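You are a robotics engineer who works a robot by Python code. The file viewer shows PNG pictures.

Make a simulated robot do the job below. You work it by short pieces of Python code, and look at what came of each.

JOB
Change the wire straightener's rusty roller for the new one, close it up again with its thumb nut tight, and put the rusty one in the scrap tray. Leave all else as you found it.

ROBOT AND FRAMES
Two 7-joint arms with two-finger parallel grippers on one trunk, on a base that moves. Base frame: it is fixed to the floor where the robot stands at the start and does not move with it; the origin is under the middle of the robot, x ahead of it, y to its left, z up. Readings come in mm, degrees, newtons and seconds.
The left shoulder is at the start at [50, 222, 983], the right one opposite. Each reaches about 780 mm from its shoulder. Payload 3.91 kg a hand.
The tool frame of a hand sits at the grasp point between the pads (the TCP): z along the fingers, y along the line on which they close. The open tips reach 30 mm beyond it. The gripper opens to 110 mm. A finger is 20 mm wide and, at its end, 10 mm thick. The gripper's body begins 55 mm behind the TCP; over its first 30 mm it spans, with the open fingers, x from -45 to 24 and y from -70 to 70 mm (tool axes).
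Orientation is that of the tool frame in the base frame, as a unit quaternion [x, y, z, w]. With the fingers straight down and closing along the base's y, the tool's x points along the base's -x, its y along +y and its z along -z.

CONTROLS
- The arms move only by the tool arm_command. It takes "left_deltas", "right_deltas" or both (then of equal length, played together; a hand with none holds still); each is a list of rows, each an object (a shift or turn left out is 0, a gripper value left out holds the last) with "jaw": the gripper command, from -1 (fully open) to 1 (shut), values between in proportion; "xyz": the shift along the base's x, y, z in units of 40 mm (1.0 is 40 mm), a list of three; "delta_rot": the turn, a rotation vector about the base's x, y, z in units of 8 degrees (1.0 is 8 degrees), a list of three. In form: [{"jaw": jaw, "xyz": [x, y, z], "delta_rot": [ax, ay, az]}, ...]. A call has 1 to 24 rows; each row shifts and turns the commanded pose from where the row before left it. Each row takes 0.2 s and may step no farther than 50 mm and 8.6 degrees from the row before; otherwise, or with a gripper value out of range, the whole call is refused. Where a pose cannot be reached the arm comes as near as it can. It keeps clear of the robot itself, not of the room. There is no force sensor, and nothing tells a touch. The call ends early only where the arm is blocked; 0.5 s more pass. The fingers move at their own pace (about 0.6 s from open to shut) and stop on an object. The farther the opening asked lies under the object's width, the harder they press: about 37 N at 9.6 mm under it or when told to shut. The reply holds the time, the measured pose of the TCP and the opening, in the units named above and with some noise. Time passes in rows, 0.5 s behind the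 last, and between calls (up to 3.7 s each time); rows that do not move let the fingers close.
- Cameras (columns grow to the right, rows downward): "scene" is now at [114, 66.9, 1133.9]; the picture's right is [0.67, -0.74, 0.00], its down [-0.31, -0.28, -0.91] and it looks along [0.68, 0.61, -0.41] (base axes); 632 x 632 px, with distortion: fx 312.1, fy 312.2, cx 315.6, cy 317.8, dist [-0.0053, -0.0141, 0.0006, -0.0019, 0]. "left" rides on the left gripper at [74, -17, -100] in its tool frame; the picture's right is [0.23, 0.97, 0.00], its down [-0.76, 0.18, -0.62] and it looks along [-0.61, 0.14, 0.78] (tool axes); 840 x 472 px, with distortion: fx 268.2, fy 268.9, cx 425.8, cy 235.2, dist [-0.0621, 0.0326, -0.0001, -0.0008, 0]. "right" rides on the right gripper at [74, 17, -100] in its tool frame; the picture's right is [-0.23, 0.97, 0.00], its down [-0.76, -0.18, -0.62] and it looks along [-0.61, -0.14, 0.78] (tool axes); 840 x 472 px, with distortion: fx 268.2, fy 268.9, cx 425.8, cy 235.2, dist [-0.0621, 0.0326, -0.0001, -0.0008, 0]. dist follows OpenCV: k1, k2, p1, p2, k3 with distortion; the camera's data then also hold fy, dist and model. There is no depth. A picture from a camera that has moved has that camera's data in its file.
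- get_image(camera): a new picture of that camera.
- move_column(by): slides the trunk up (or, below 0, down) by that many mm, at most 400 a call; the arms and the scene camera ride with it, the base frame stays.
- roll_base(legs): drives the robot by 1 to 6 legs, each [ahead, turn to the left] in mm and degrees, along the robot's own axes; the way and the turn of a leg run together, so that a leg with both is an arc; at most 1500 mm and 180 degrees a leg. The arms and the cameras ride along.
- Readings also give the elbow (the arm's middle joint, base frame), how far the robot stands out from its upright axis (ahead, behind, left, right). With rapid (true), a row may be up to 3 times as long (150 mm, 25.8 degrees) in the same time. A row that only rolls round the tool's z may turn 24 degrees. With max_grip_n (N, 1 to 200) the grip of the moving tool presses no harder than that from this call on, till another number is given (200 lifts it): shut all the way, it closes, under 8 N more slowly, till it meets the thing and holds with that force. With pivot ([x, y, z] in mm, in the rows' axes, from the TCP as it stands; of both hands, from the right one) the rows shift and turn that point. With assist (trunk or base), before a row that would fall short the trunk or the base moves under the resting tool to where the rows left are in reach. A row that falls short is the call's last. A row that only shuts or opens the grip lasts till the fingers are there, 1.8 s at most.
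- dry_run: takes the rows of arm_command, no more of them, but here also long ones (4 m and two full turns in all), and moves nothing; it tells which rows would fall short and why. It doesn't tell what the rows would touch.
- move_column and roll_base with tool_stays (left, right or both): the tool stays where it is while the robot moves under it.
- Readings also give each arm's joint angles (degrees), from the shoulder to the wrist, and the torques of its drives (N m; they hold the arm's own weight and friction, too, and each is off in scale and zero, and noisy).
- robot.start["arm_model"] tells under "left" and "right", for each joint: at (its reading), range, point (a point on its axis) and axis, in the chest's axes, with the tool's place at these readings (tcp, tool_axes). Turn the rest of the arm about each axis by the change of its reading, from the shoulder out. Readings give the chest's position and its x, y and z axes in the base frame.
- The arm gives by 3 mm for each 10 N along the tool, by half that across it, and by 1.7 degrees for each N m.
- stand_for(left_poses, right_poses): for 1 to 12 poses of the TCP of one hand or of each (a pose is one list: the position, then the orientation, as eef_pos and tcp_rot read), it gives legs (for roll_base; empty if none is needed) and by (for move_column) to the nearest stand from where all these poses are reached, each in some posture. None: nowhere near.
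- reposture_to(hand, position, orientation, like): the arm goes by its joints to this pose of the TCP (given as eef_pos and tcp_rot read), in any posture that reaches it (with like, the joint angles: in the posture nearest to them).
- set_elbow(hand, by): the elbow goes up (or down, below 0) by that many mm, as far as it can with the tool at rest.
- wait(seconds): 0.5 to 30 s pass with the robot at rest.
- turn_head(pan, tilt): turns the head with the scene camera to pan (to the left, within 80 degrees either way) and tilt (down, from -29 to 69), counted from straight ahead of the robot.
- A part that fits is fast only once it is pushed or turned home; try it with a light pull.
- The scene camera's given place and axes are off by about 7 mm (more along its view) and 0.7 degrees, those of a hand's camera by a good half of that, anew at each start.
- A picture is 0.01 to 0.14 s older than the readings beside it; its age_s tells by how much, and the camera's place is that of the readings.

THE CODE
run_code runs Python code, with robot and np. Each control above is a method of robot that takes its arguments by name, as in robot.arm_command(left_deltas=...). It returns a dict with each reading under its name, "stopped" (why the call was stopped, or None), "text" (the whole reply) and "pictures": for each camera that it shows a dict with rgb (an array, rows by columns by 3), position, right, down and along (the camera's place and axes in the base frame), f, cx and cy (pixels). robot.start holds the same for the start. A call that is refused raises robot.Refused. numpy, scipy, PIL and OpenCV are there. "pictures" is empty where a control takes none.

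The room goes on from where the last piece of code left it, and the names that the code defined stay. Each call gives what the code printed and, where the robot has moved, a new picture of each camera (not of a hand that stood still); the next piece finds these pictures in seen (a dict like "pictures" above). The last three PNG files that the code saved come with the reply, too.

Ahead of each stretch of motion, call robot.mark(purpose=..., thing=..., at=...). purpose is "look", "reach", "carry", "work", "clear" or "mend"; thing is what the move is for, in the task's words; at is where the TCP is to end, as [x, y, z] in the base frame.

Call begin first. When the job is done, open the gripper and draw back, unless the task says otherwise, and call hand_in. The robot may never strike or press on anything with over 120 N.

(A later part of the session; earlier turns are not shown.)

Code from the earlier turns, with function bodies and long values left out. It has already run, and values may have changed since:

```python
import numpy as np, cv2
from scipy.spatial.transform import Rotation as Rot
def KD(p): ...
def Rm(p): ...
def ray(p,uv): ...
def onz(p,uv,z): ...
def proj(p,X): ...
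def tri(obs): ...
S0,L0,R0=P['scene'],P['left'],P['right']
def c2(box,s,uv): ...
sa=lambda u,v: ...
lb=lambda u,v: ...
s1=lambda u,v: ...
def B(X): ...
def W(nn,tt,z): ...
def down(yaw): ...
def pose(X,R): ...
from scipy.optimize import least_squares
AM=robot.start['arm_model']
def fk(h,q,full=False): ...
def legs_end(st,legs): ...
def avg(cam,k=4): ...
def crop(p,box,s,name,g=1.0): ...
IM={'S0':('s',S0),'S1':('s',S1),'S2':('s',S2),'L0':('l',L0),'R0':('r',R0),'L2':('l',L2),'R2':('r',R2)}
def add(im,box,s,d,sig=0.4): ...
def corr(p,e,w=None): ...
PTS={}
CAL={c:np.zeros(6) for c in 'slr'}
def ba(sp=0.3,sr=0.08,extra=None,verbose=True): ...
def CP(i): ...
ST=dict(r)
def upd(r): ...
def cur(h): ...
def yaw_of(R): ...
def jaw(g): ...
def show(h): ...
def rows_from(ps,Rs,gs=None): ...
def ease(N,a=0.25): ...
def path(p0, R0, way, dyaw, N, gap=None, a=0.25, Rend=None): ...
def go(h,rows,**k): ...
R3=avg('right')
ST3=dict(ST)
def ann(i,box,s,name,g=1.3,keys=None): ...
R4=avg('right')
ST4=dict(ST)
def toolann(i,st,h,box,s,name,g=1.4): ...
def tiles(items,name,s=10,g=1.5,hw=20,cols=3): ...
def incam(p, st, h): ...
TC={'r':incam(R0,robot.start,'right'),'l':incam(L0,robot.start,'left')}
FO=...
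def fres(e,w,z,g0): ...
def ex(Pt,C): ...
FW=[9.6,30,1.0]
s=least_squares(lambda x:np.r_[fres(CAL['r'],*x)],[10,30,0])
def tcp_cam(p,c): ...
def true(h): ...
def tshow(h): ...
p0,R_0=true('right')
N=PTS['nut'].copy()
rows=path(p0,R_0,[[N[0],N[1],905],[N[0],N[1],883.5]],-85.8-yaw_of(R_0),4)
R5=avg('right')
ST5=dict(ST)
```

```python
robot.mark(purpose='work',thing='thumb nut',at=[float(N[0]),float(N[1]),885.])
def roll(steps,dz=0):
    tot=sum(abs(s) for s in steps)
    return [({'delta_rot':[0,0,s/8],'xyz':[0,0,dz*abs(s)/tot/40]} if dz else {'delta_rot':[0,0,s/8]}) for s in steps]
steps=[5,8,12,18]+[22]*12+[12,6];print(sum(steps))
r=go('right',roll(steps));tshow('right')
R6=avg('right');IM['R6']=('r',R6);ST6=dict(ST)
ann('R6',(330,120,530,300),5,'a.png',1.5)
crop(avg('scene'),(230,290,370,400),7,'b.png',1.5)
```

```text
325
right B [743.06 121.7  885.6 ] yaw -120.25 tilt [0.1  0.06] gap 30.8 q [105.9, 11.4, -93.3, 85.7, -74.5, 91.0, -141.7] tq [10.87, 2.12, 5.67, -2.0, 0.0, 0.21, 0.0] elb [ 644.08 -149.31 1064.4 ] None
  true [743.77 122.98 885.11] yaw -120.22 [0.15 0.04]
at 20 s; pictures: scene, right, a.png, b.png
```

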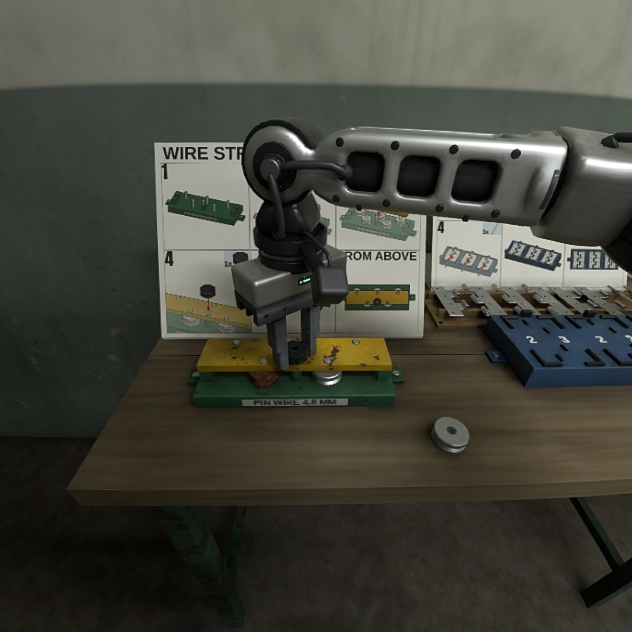

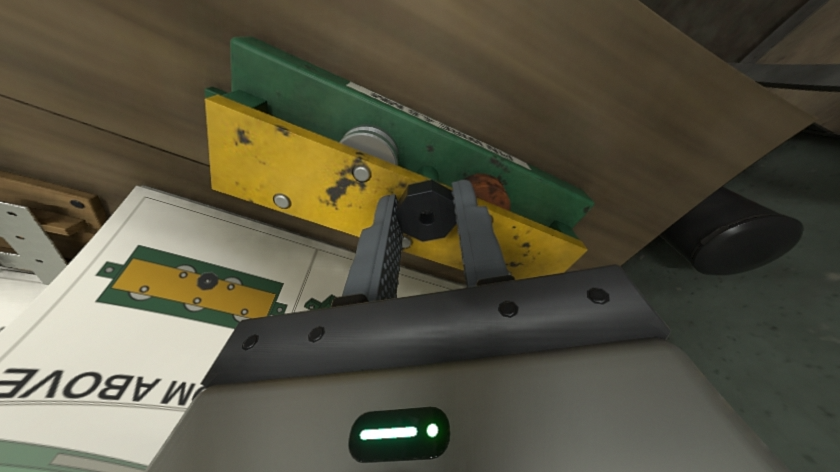

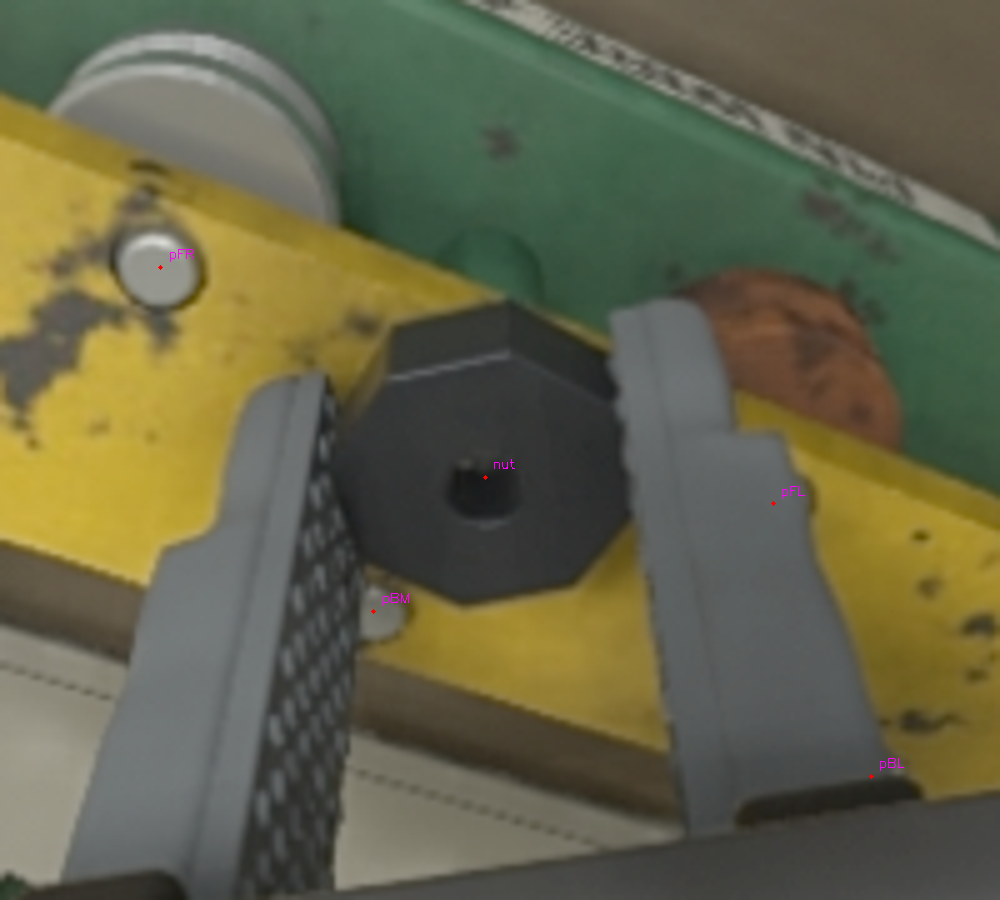

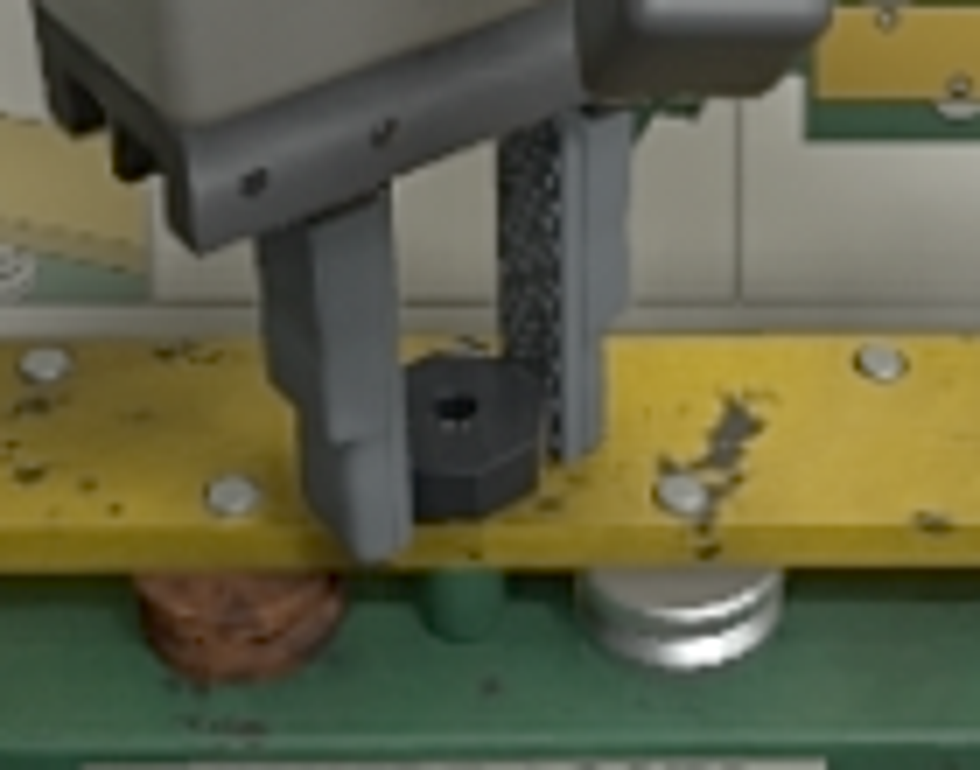

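```python
def back(deg,gap=43,dz=0):
    sg=np.sign(deg);a=abs(deg)
    k=int(np.ceil((a-24)/23.8));st=[12]+[(a-24)/k]*k+[12]
    rows=[{'jaw':jaw(gap),'xyz':[0,0,dz/40]}]+roll([sg*s for s in st])+[{'jaw':1}]
    return rows
r=go('right',back(-315,dz=1.3));a0,_=tshow('right')
steps=[10,18]+[22.5]*12+[17];print(sum(steps))
r=go('right',roll(steps,dz=3.5),rapid=True);a1,_=tshow('right')
R7=avg('right');IM['R7']=('r',R7)
ann('R7',(330,120,530,300),5,'a.png',1.5)
```

```text
right B [743.32 121.04 885.8 ] yaw -75.62 tilt [-0.41  0.03] gap 30.8 q [136.5, -2.3, -134.7, 85.3, -31.2, 63.6, 152.1] tq [11.29, 4.81, 2.67, -5.71, -0.46, -0.32, 0.07] elb [ 576.2   -85.99 1187.5 ] None
  true [743.89 122.61 885.84] yaw -75.57 [-0.24  0.21]
315.0
right B [742.85 121.47 887.9 ] yaw -120.00 tilt [-0.02  0.26] gap 30.8 q [105.4, 11.6, -92.1, 85.7, -75.1, 92.0, -141.8] tq [13.7, 3.04, 7.65, -3.37, -0.55, 0.18, 0.01] elb [ 648.38 -150.96 1059.1 ] None
  true [744.54 122.31 886.19] yaw -119.99 [0.01 0.16]
at 27 s; pictures: scene, a.png
```

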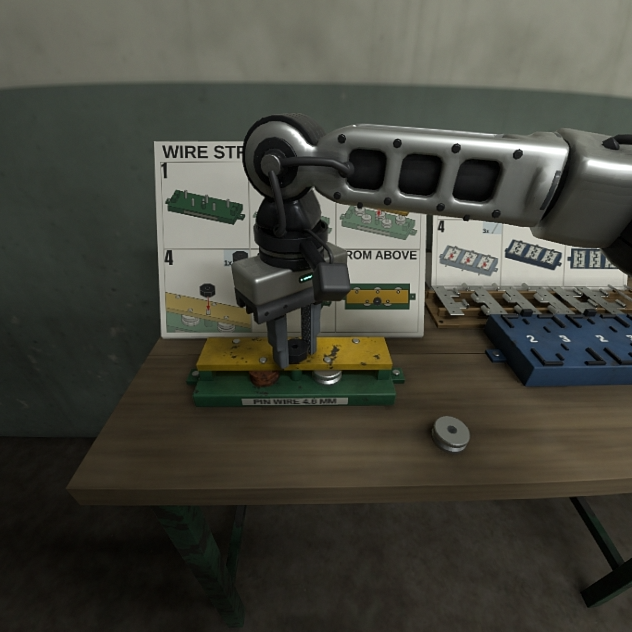

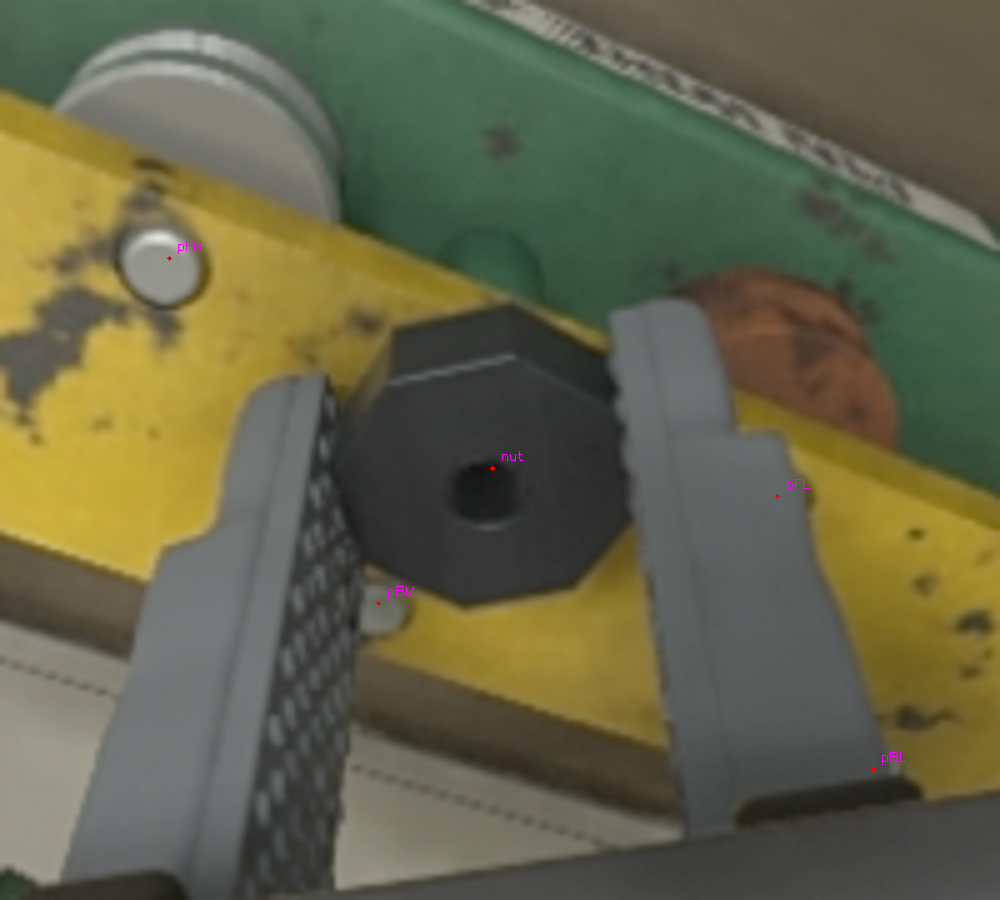

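```python
r=go('right',back(-315,dz=-2.4));a0,_=tshow('right')
r=go('right',roll(steps,dz=4.0),rapid=True);a1,_=tshow('right')
R8=avg('right');IM['R8']=('r',R8)
ann('R8',(330,120,530,300),5,'a.png',1.5)
```

```text
right B [741.94 122.4  885.5 ] yaw -75.62 tilt [0.07 0.09] gap 30.8 q [136.1, -1.9, -133.7, 85.5, -32.7, 63.8, 153.3] tq [10.83, 4.56, 2.87, -5.83, -0.2, -0.15, 0.06] elb [ 574.57  -89.75 1189.4 ] None
  true [743.62 122.93 884.38] yaw -75.70 [0.12 0.1 ]
right B [743.56 123.12 886.3 ] yaw -120.51 tilt [ 0.16 -0.04] gap 30.8 q [105.5, 11.3, -92.2, 85.5, -75.0, 92.0, -141.4] tq [16.34, 3.39, 9.6, -3.57, -0.21, 0.18, 0.06] elb [ 648.64 -148.35 1061.5 ] None
  true [743.52 122.4  887.03] yaw -120.43 [0.09 0.04]
at 35 s; pictures: scene, a.png
```

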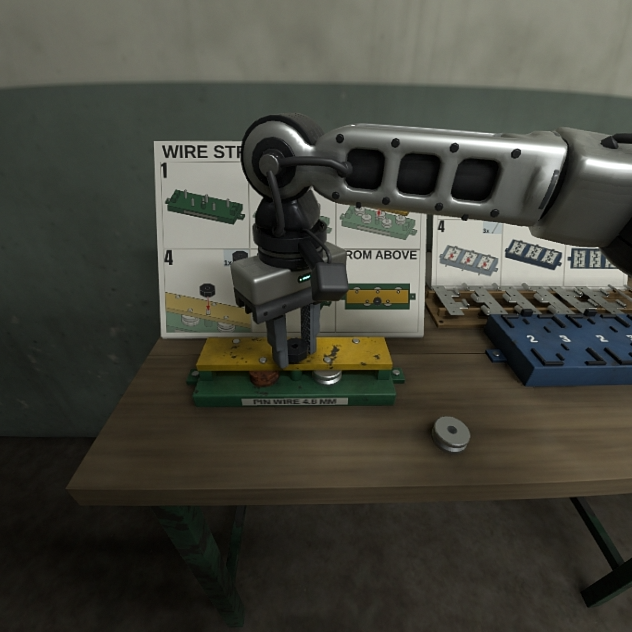

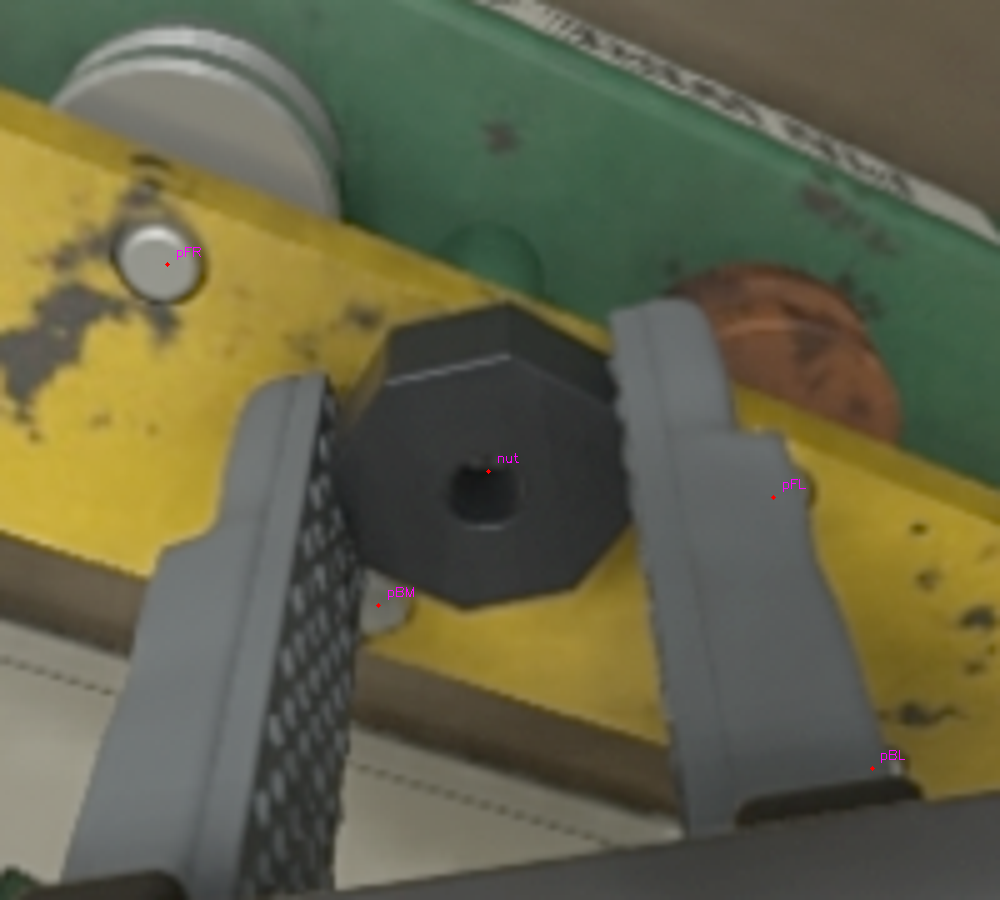

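```python
r=go('right',back(-315,dz=-3.0));a0,_=tshow('right')
r=go('right',roll(steps,dz=3.6),rapid=True);a1,_=tshow('right')
R9=avg('right');IM['R9']=('r',R9)
ann('R9',(330,120,530,300),5,'a.png',1.5)
```

```text
right B [743.43 123.06 886.7 ] yaw -75.46 tilt [0.21 0.27] gap 30.8 q [135.1, -0.7, -131.9, 85.7, -35.2, 64.7, 154.7] tq [10.69, 4.16, 3.44, -5.2, -0.04, 0.03, 0.04] elb [ 581.15  -91.41 1184.1 ] None
  true [742.76 122.21 886.81] yaw -75.53 [0.36 0.18]
right B [741.89 121.77 888.4 ] yaw -119.84 tilt [0.2  0.11] gap 30.8 q [105.6, 11.4, -92.1, 85.5, -75.1, 92.2, -142.0] tq [14.82, 4.06, 7.73, -3.75, -0.73, 0.79, 0.01] elb [ 646.51 -152.   1059.8 ] None
  true [744.07 123.13 886.66] yaw -119.91 [0.28 0.04]
at 43 s; pictures: scene, a.png
```

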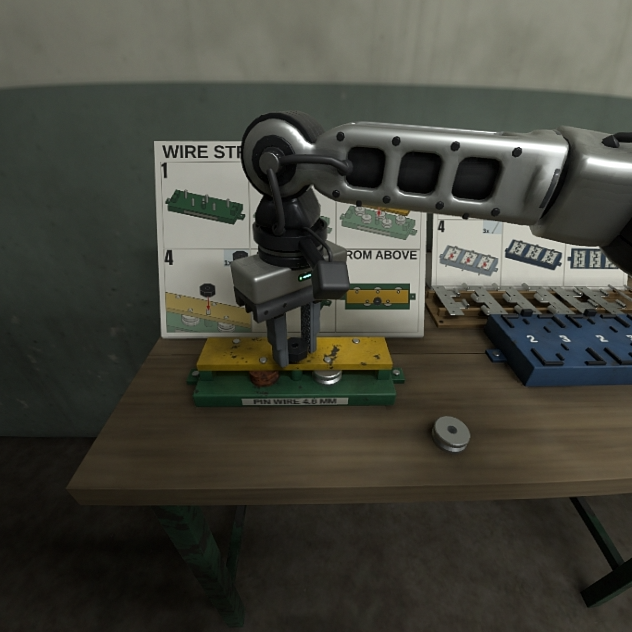

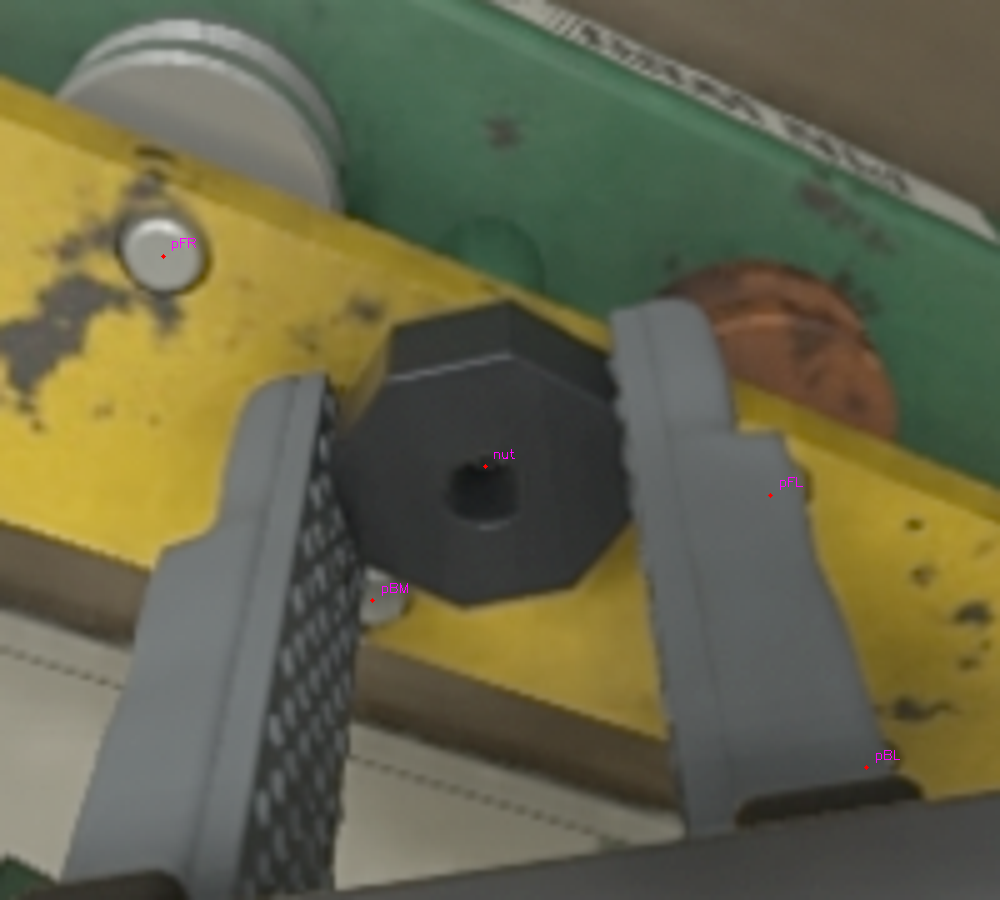

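```python
def gray(p): return cv2.cvtColor(p['rgb'],cv2.COLOR_RGB2GRAY)
def pnp(q,X,uv,sig=0.3,sp=3,sr=0.3):
    f=lambda w:np.r_[((proj(corr(q,np.zeros(6),w),X)-uv)/sig).ravel(),w/np.array([sp]*3+[sr]*3)]
    s=least_squares(f,np.zeros(6),loss='soft_l1');return corr(q,np.zeros(6),s.x),s
def tool_of(q,c):  # true tool pose from a corrected camera
    T=corr(TC[c],CAL[c]);R=Rm(q)@Rm(T).T;return np.array(q['position'])-R@T['position'],Rot.from_matrix(R)
q6=CP('R6')
uv0=np.array([[361,173],[282,201],[242,136],[283,130],[340,188],[514,247],[526,244],[430,148],[495,162],[213,188],[207,97],[233,40]],np.float32)
zs=[849.8]*7+[820,820,849.8,849.8,800]
X=np.array([onz(q6,u,z) for u,z in zip(uv0,zs)])
for nm,p in(('6',R6),('7',R7),('8',R8),('9',R9)):
    u1,st,_=cv2.calcOpticalFlowPyrLK(gray(R6),gray(p),uv0,None,winSize=(15,15),maxLevel=1)
    q,s=pnp(q6,X,u1.astype(float));a,R=tool_of(q,'r');print(nm,B(a),yaw_of(R),np.abs(s.fun).max())
crop(avg('scene'),(250,310,350,390),10,'b.png',1.6)
```

```text
6 [743.77 122.98 885.11] -120.21593377670537 2.3848656383052003e-09
7 [743.31 122.71 886.43] -119.91436579017808 1.005826017407954
8 [743.91 123.19 886.33] -120.27754745841904 0.8881221634326646
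9 [743.76 123.11 887.83] -119.7678562247225 3.574392306587413
at 43 s; pictures: b.png
```

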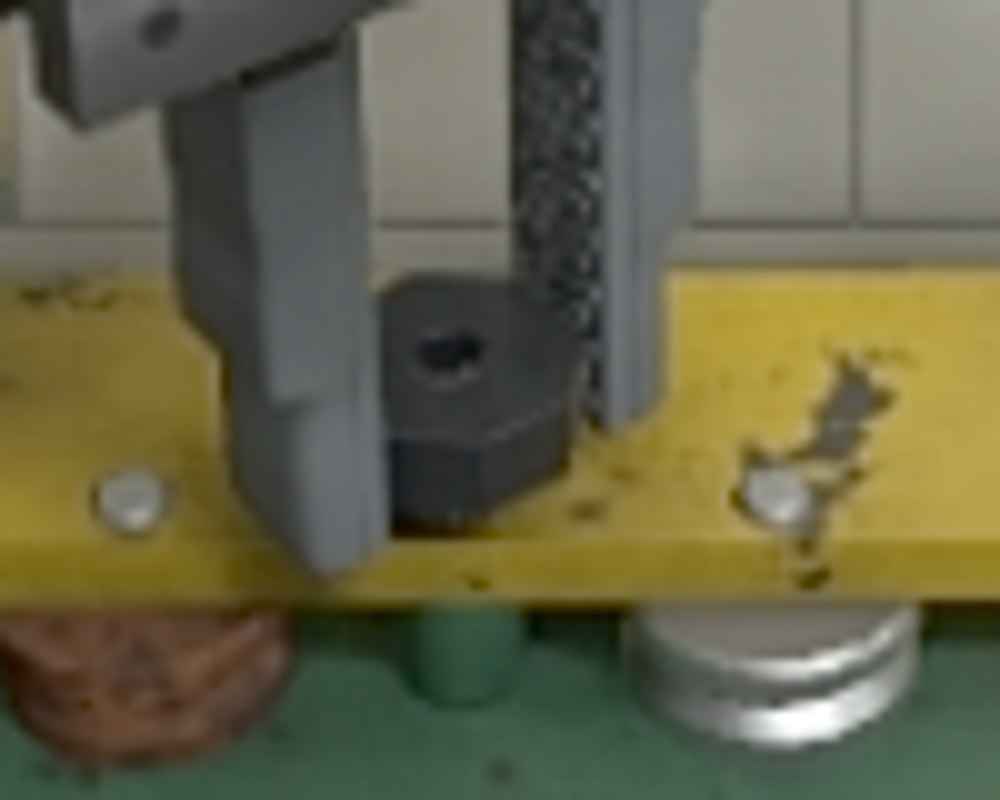

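```python
def handz():
    p=avg('right',2)
    g0=np.atleast_2d(proj(corr(p,CAL['r']),X)).astype(np.float32)
    u1,st,_=cv2.calcOpticalFlowPyrLK(gray(R6),gray(p),uv0,g0.copy(),winSize=(15,15),maxLevel=1,flags=cv2.OPTFLOW_USE_INITIAL_FLOW)
    q,s=pnp(corr(p,CAL['r']),X,u1.astype(float));a,R=tool_of(q,'r');return a,p
total=1270;zprev=handz()[0][2];print(zprev)
for i in range(3):
    r=go('right',back(-315,dz=-2.65))
    r=go('right',roll(steps,dz=3.5),rapid=True);total+=315
    a,pl=handz();print('total',total,B(a),'rise',a[2]-zprev)
    free=(a[2]-zprev>2.0) or ST['right_joint torques'][0]<13.0
    zprev=a[2]
    if free or r['stopped']:break
crop(pl,(330,120,530,300),5,'a.png',1.5)
crop(avg('scene'),(250,310,350,390),10,'b.png',1.6)
```

```text
887.8396785031746
right B [741.82 121.37 888.7 ] yaw -75.46 tilt [0.28 0.36] gap 30.8 q [134.9, -0.2, -131.2, 85.7, -35.9, 65.1, 155.1] tq [11.4, 3.82, 3.04, -5.23, -0.07, 0.01, 0.1] elb [ 580.57  -96.51 1183.3 ] None
right B [742.05 122.9  891.8 ] yaw -120.25 tilt [0.2  0.11] gap 30.8 q [105.6, 11.2, -91.3, 85.2, -75.3, 93.0, -141.5] tq [13.07, 1.56, 6.55, -2.27, 0.11, -0.21, 0.12] elb [ 645.37 -149.87 1061.1 ] None
total 1585 [743.97 123.59 890.68] rise 2.840230980256365
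at 50 s; pictures: scene, a.png, b.png
```

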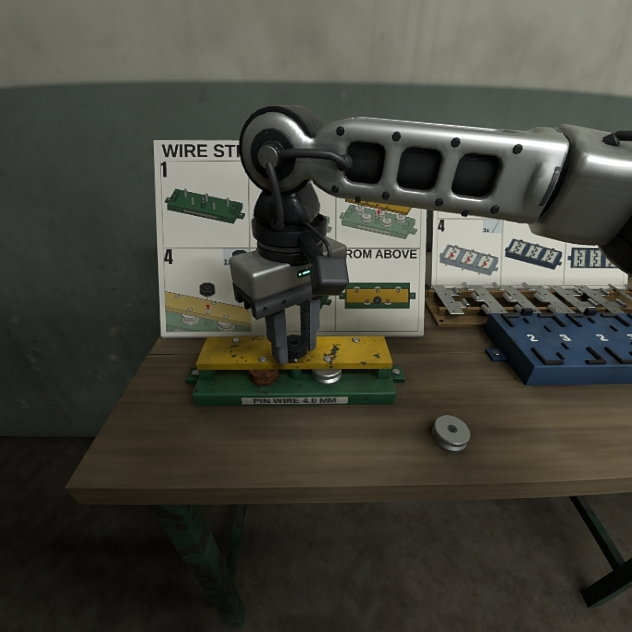

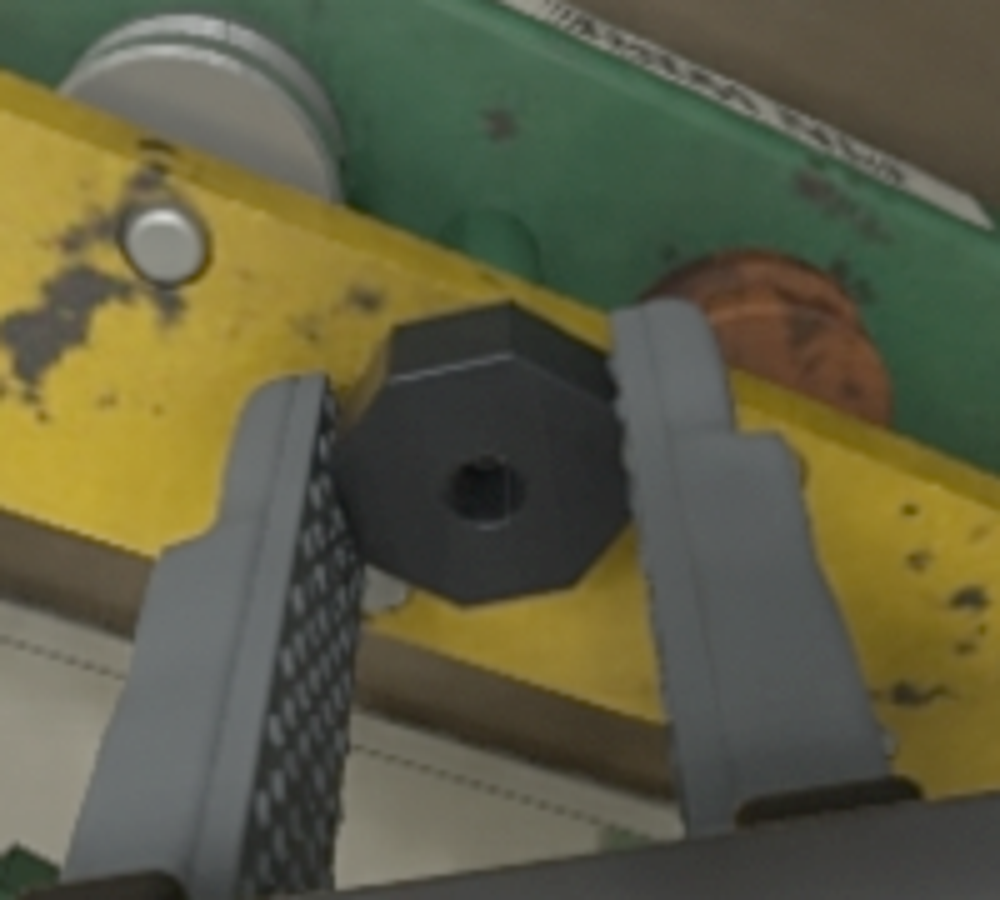

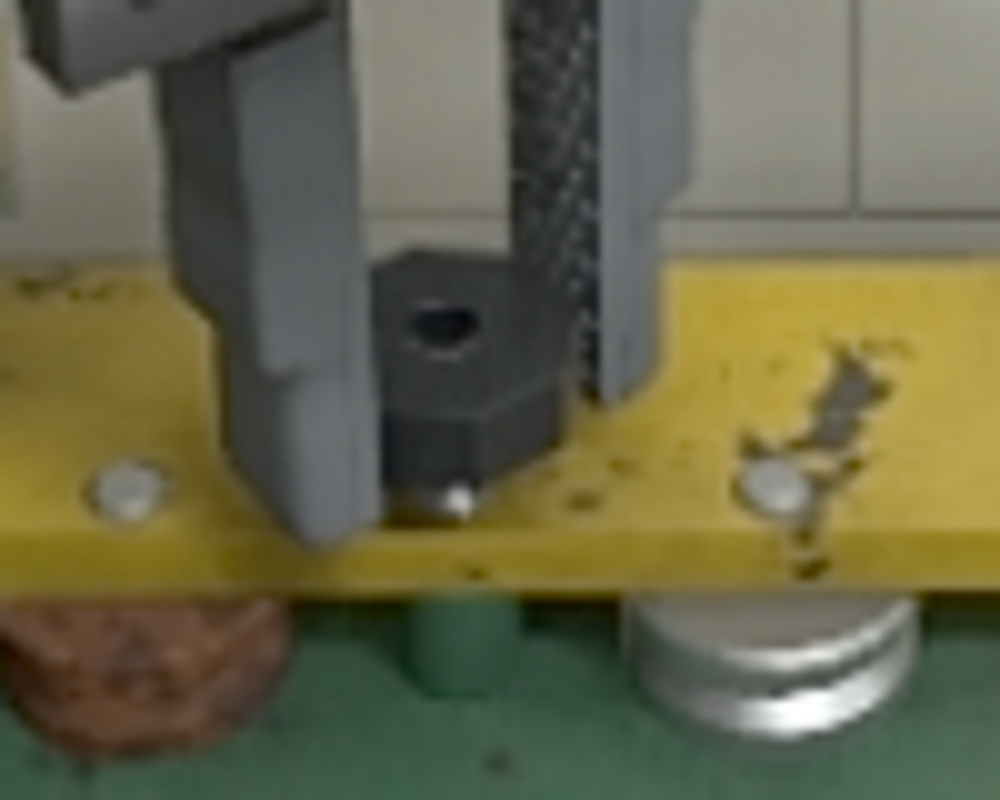

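```python
robot.mark(purpose='carry',thing='thumb nut',at=[float(v) for v in W(735,-85,834)])
r=go('right',[{'xyz':[0,0,d/40]} for d in (3,5,8,8)]);tshow('right')
R10=avg('right');IM['R10']=('r',R10)
crop(R10,(330,120,530,300),5,'a.png',1.5)
S3=avg('scene');crop(S3,(250,300,350,390),10,'b.png',1.6)
```

```text
right B [744.3  120.29 915.3 ] yaw -120.35 tilt [0.4  0.23] gap 30.8 q [107.7, 11.1, -89.5, 83.5, -73.5, 95.5, -142.1] tq [12.36, 1.41, 6.24, -2.55, 0.2, 0.17, 0.04] elb [ 645.23 -148.17 1071.9 ] None
  true [743.94 121.98 916.42] yaw -120.51 [0.36 0.15]
at 52 s; pictures: scene, right, a.png, b.png
```

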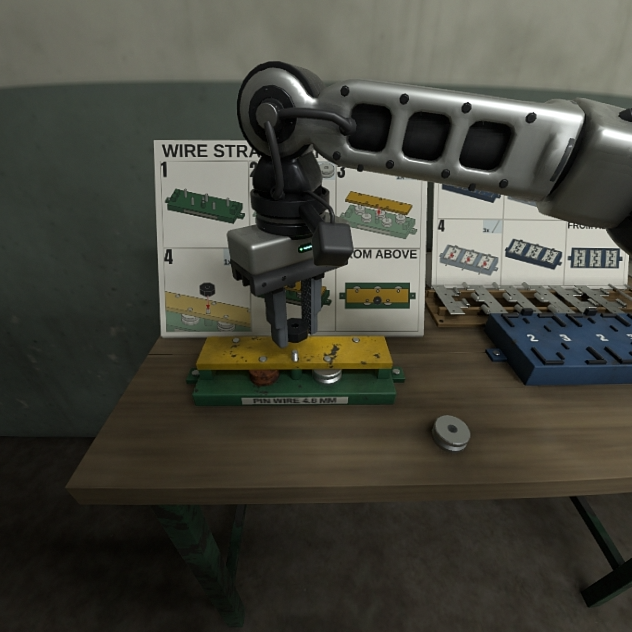

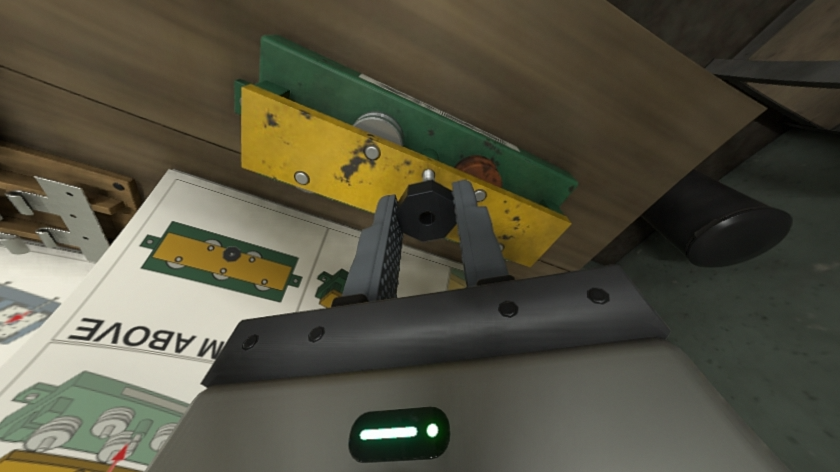

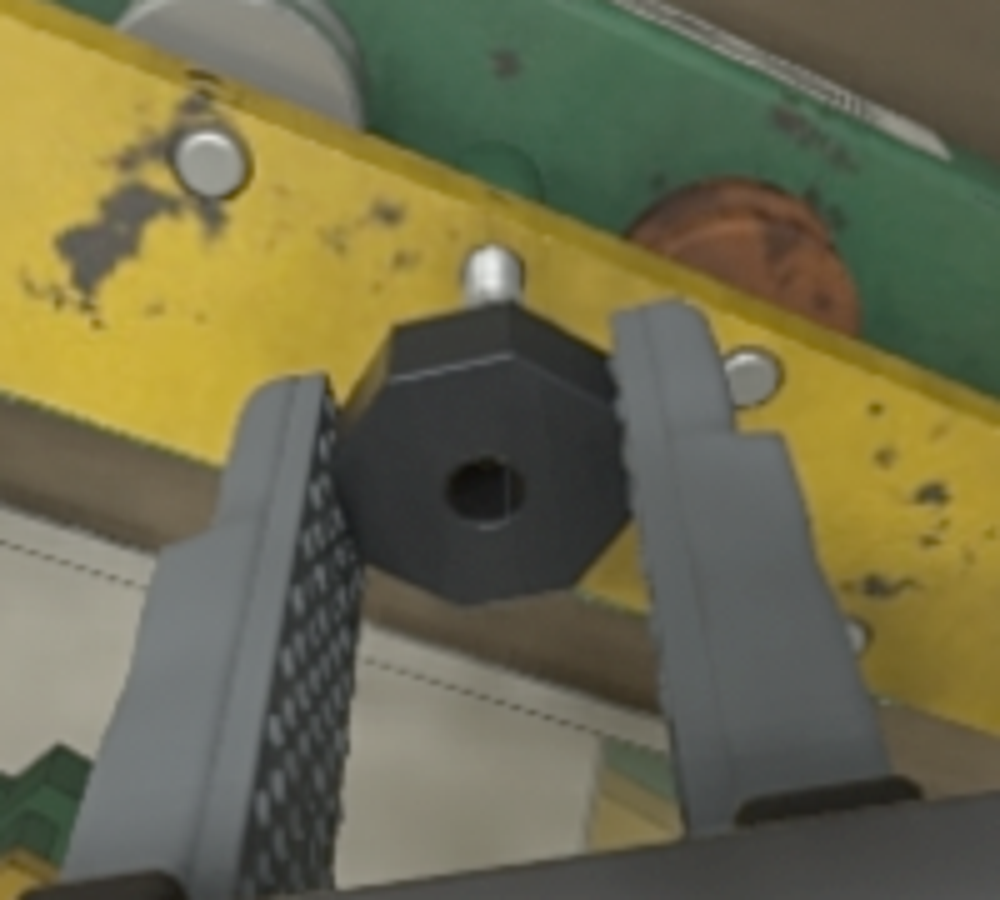

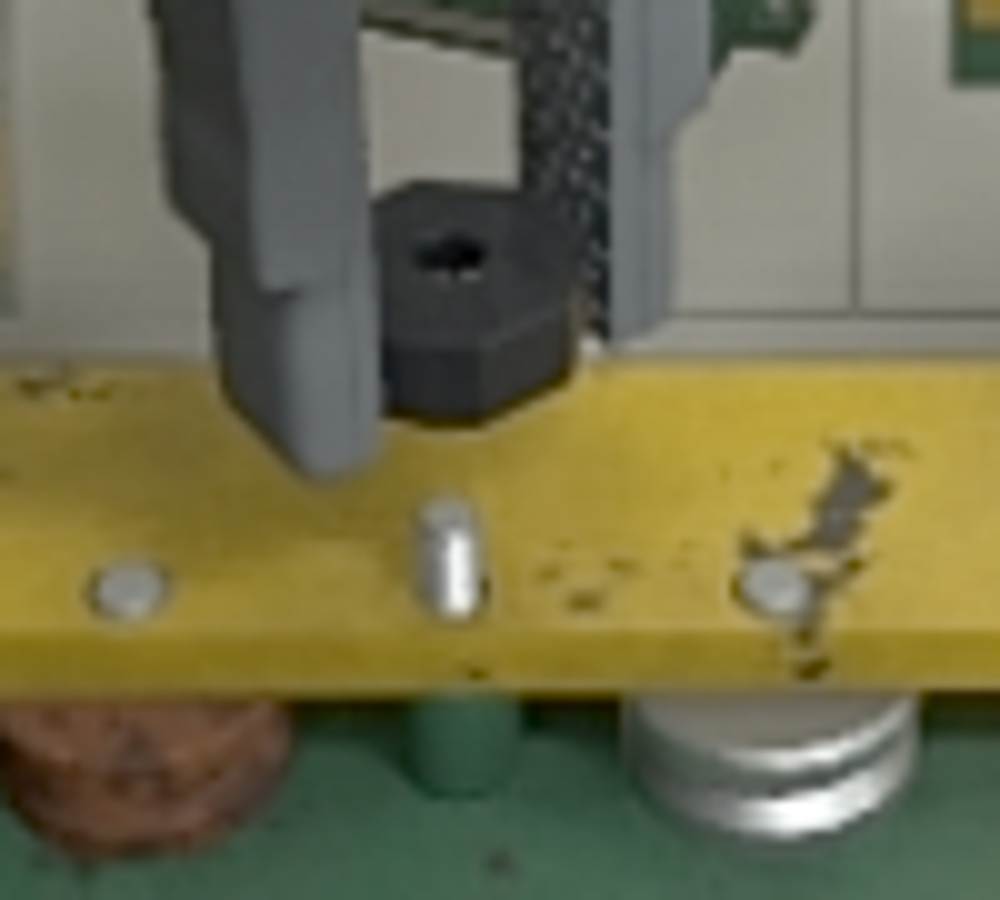

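```python
def est(h):
    a,R=true(h);p,Rr=cur(h)
    return 0.7*a+0.3*p,Rot.from_quat([R.as_quat(),Rr.as_quat()]).mean()
def go2(l,r_,**k):
    m=max(len(l),len(r_));l=l+[{}]*(m-len(l));r_=r_+[{}]*(m-len(r_))
    r=upd(robot.arm_command(left_deltas=l,right_deltas=r_,**k));show('left');show('right');return r
YP=np.degrees(np.arctan2(*(PTS['cBL']+PTS['cFL']+PTS['pBL']-PTS['cBR']-PTS['cFR']-PTS['pBR'])[[1,0]]));print(YP)
pr,Rr=est('right');pl,Rl=est('left')
NUTP=W(735,-85,833.8)
rr=path(pr,Rr,[W(744,60,945),W(735,-85,950),W(735,-85,900),NUTP+[0,0,6]],-135,14)
rr+=[{'xyz':[0,0,-4/40]},{'xyz':[0,0,-2/40]}]
ll=path(pl,Rl,[W(750,330,1070),W(763,185,975)],YP-(yaw_of(Rl)%360),16,gap=72)
print(robot.dry_run(left_deltas=ll,right_deltas=rr)['text'])
r=go2(ll,rr,rapid=True);tshow('right');tshow('left')
L3=avg('left');IM['L3']=('l',L3);STL3=dict(ST)
R11=avg('right');IM['R11']=('r',R11)
ann('R11',(330,120,530,300),5,'a.png',1.5)
ann('L3',(280,0,580,300),4,'b.png',1.3)
```

```text
113.11559532162666
left hand would fall short: row 12, 13, 14, 15, 16 (row 12: joint 2 at its end (1 is at the shoulder); short by 25.0 mm and 6.0 degrees; the last pose is in reach with the trunk moved by -150.0 mm; with assist the robot looks for a place from which the rows are in reach)
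left B [ 750.37  268.67 1019.5 ] yaw 137.18 tilt [-0.04 -0.11] gap 71.9 q [-60.9, 146.6, 91.3, 85.2, 113.8, -108.5, -10.7] tq [12.81, 0.17, 5.14, -2.54, 0.18, -0.06, 0.0] elb [ 584.8   483.51 1109.8 ] None
right B [733.96 -83.05 859.4 ] yaw 114.75 tilt [-0.32 -0.07] gap 30.8 q [112.5, 47.5, -105.8, 107.5, -75.2, 86.6, -33.3] tq [10.08, -0.47, 6.22, -1.67, 0.09, -0.03, 0.11] elb [ 563.71 -316.1  1062.6 ] None
  true [734.32 -83.93 856.87] yaw 114.80 [-0.03  0.11]
  true [ 750.43  265.49 1019.36] yaw 137.28 [-0.07 -0.21]
at 55 s; pictures: scene, right, left, a.png, b.png
```

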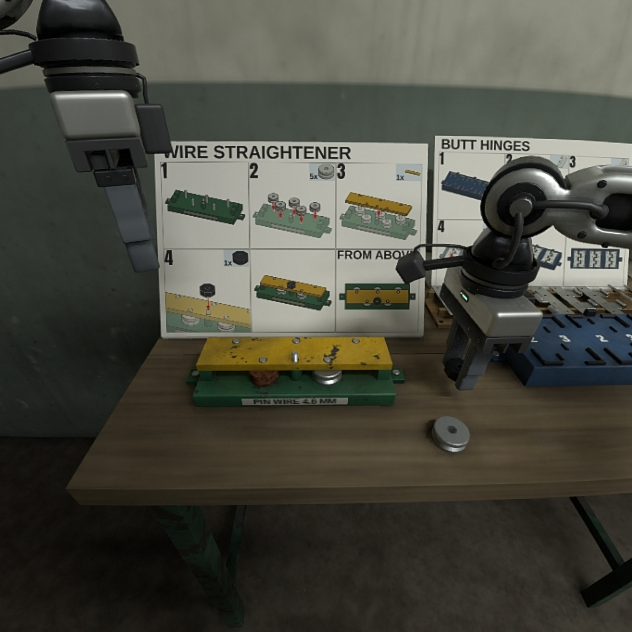

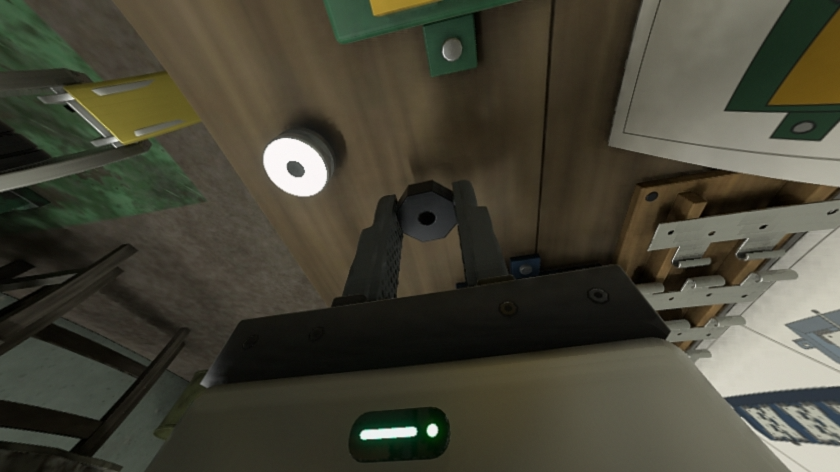

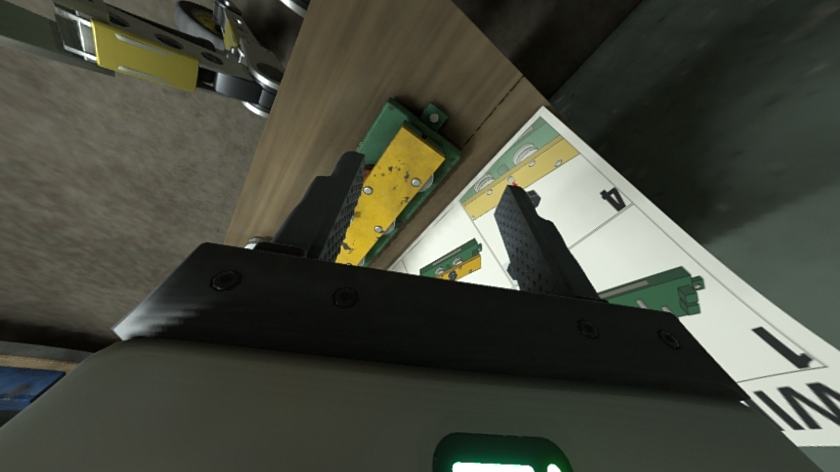

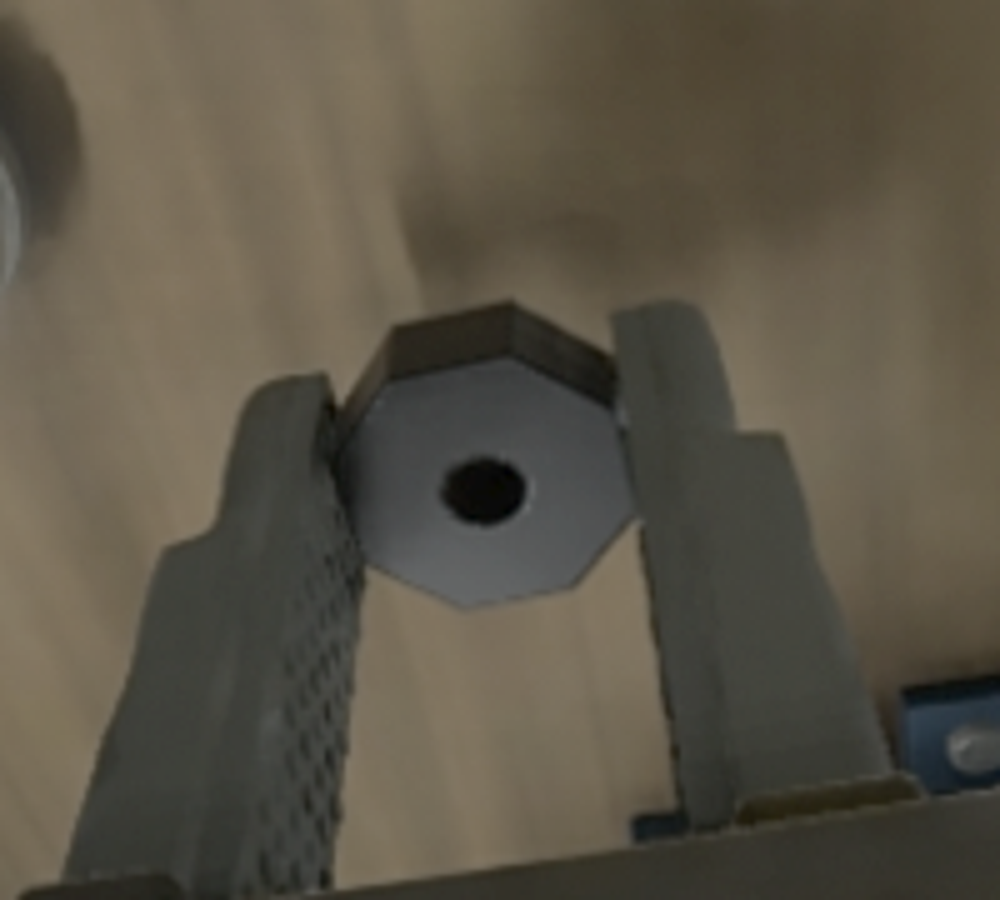

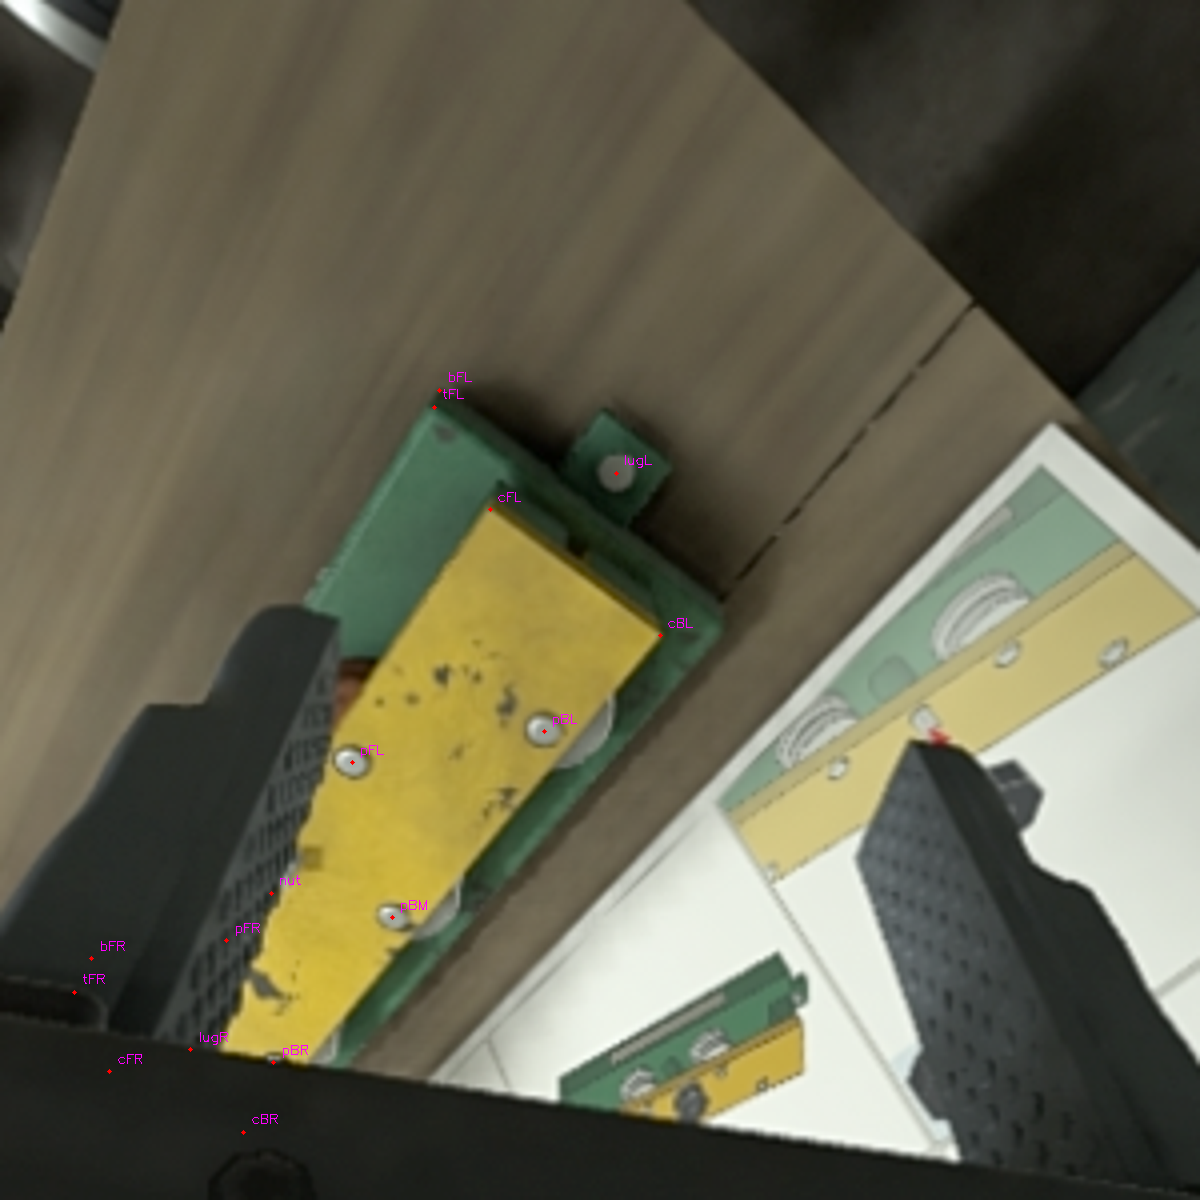

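```python
S4=avg('scene');IM['S4']=('s',S4)
q4=CP('S4');q1=CP('S1');q0=CP('S0')
crop(S4,(380,120,500,350),5,'a.png',1.4)
for k,uv in {'tray FR bottom':s1(581,440),'tray front bottom':s1(497,457),'sheet R':s1(570,675),'sheet2 L':s1(690,480),'back':s1(600,362)}.items():print(k,B(onz(q1,uv,800)))
print('sheet TL',[B(v) if i==0 else v for i,v in enumerate(tri([(q0,(303,202)),(q4,(153.5,142))]))])
print('sheet TR',[B(v) if i==0 else v for i,v in enumerate(tri([(q1,(43,169)),(q4,(428,144)),(q0,(463,207.5))]))])
print('sheet2 TL',[B(v) if i==0 else v for i,v in enumerate(tri([(q1,(72,162)),(q4,(435,136))]))])
print('sheet BR',B(onz(q4,(423.5,337),800)),'BL',B(onz(q4,(162,338),800)))
def chest(): return np.array(ST['chest position']),np.array(ST['chest axes']).T
def ik(h,X,R,q0,ch=None,w=0.01):
    c,A=ch or chest();Xc=A.T@(X-c);Rc=A.T@R.as_matrix();rg=np.array(AM[h]['range'])
    def f(q):
        p,M=fk(h,q);return np.r_[p-Xc,np.degrees(Rot.from_matrix(M@Rc.T).as_rotvec())*3,(q-q0)*w]
    s=least_squares(f,np.clip(q0,rg[:,0]+1e-3,rg[:,1]-1e-3),bounds=(rg[:,0],rg[:,1]));return s.x,np.linalg.norm(s.fun[:6])
def fkw(h,q,ch=None):
    c,A=ch or chest();p,M,pts=fk(h,q,True);return c+A@p,A@M,(pts@A.T+c)
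qa=np.array(ST['left_joint angles'])
for q_0 in (qa,[119,10,-89,85,114,-100,-30],[119,10,-100,85,-66,90,150],[119,10,100,85,60,90,-30]):
    qb,e=ik('left',W(763,140,960),down(YP),np.array(q_0,float));print(qb,e)
    if e<1:
        for u in np.linspace(0,1,6):
            p,M,pts=fkw('left',qa+(qb-qa)*u);print('   ',B(p),B(M[:,2]),B(pts[3]))
```

```text
tray FR bottom [1096.84 -114.78  800.  ]
tray front bottom [1097.34  -82.59  800.  ]
sheet R [849.09 -78.91 800.  ]
sheet2 L [1015.4  -144.65  800.  ]
back [1209.09 -137.67  800.  ]
sheet TL [array([ 909.66,  302.1 , 1071.83]), [0.6, 0.6]]
sheet TR [array([ 995.84,  -79.8 , 1064.98]), [3.5, 1.6, 5.0]]
sheet2 TL [array([1151.04, -146.18, 1066.22]), [0.5, 0.5]]
sheet BR [849.9  -81.98 800.  ] BL [853.02 341.51 800.  ]
[-66.   147.    88.59  99.45 110.87 -82.51 -23.21] 63.17874714813809
[114.51  14.62 -92.93  78.76 112.69 -97.77 -25.89] 0.00017653866624843672
    [ 750.81  266.6  1019.17] [ 0. -0. -1.] [ 582.42  479.56 1109.3 ]
    [ 715.26  509.89 1068.44] [ 0.16  0.   -0.99] [ 436.69  579.94 1125.14]
    [665.42 614.03 970.51] [ 0.24 -0.35 -0.91] [ 369.04  626.77 1011.34]
    [738.21 498.42 880.22] [ 0.1  -0.69 -0.72] [452.24 603.34 909.88]
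    [787.59 276.39 916.28] [-0.17 -0.59 -0.79] [588.99 515.31 950.51]
    [762.97 140.   959.97] [ 0. -0. -1.] [ 623.87  388.69 1103.36]
[119.22  14.11 -99.84  78.77 -61.89  93.5  152.08] 0.0003421439186570119
    [ 750.81  266.6  1019.17] [ 0. -0. -1.] [ 582.42  479.56 1109.3 ]
    [ 835.03  575.69 1159.54] [ 0.8   0.33 -0.5 ] [ 434.4   580.35 1125.68]
    [ 789.31  769.45 1157.39] [0.88 0.46 0.11] [ 368.74  626.91 1009.92]
    [ 890.17  582.39 1104.55] [ 0.86 -0.2   0.47] [457.34 602.22 912.57]
    [ 836.19  183.94 1073.96] [ 0.08 -1.    0.02] [592.36 512.91 964.05]
    [762.97 140.   959.97] [ 0. -0. -1.] [ 614.63  386.26 1122.99]
[113.29 -23.   147.    11.02  45.54 115.   107.94] 87.78815996696011
at 55 s; pictures: a.png
```

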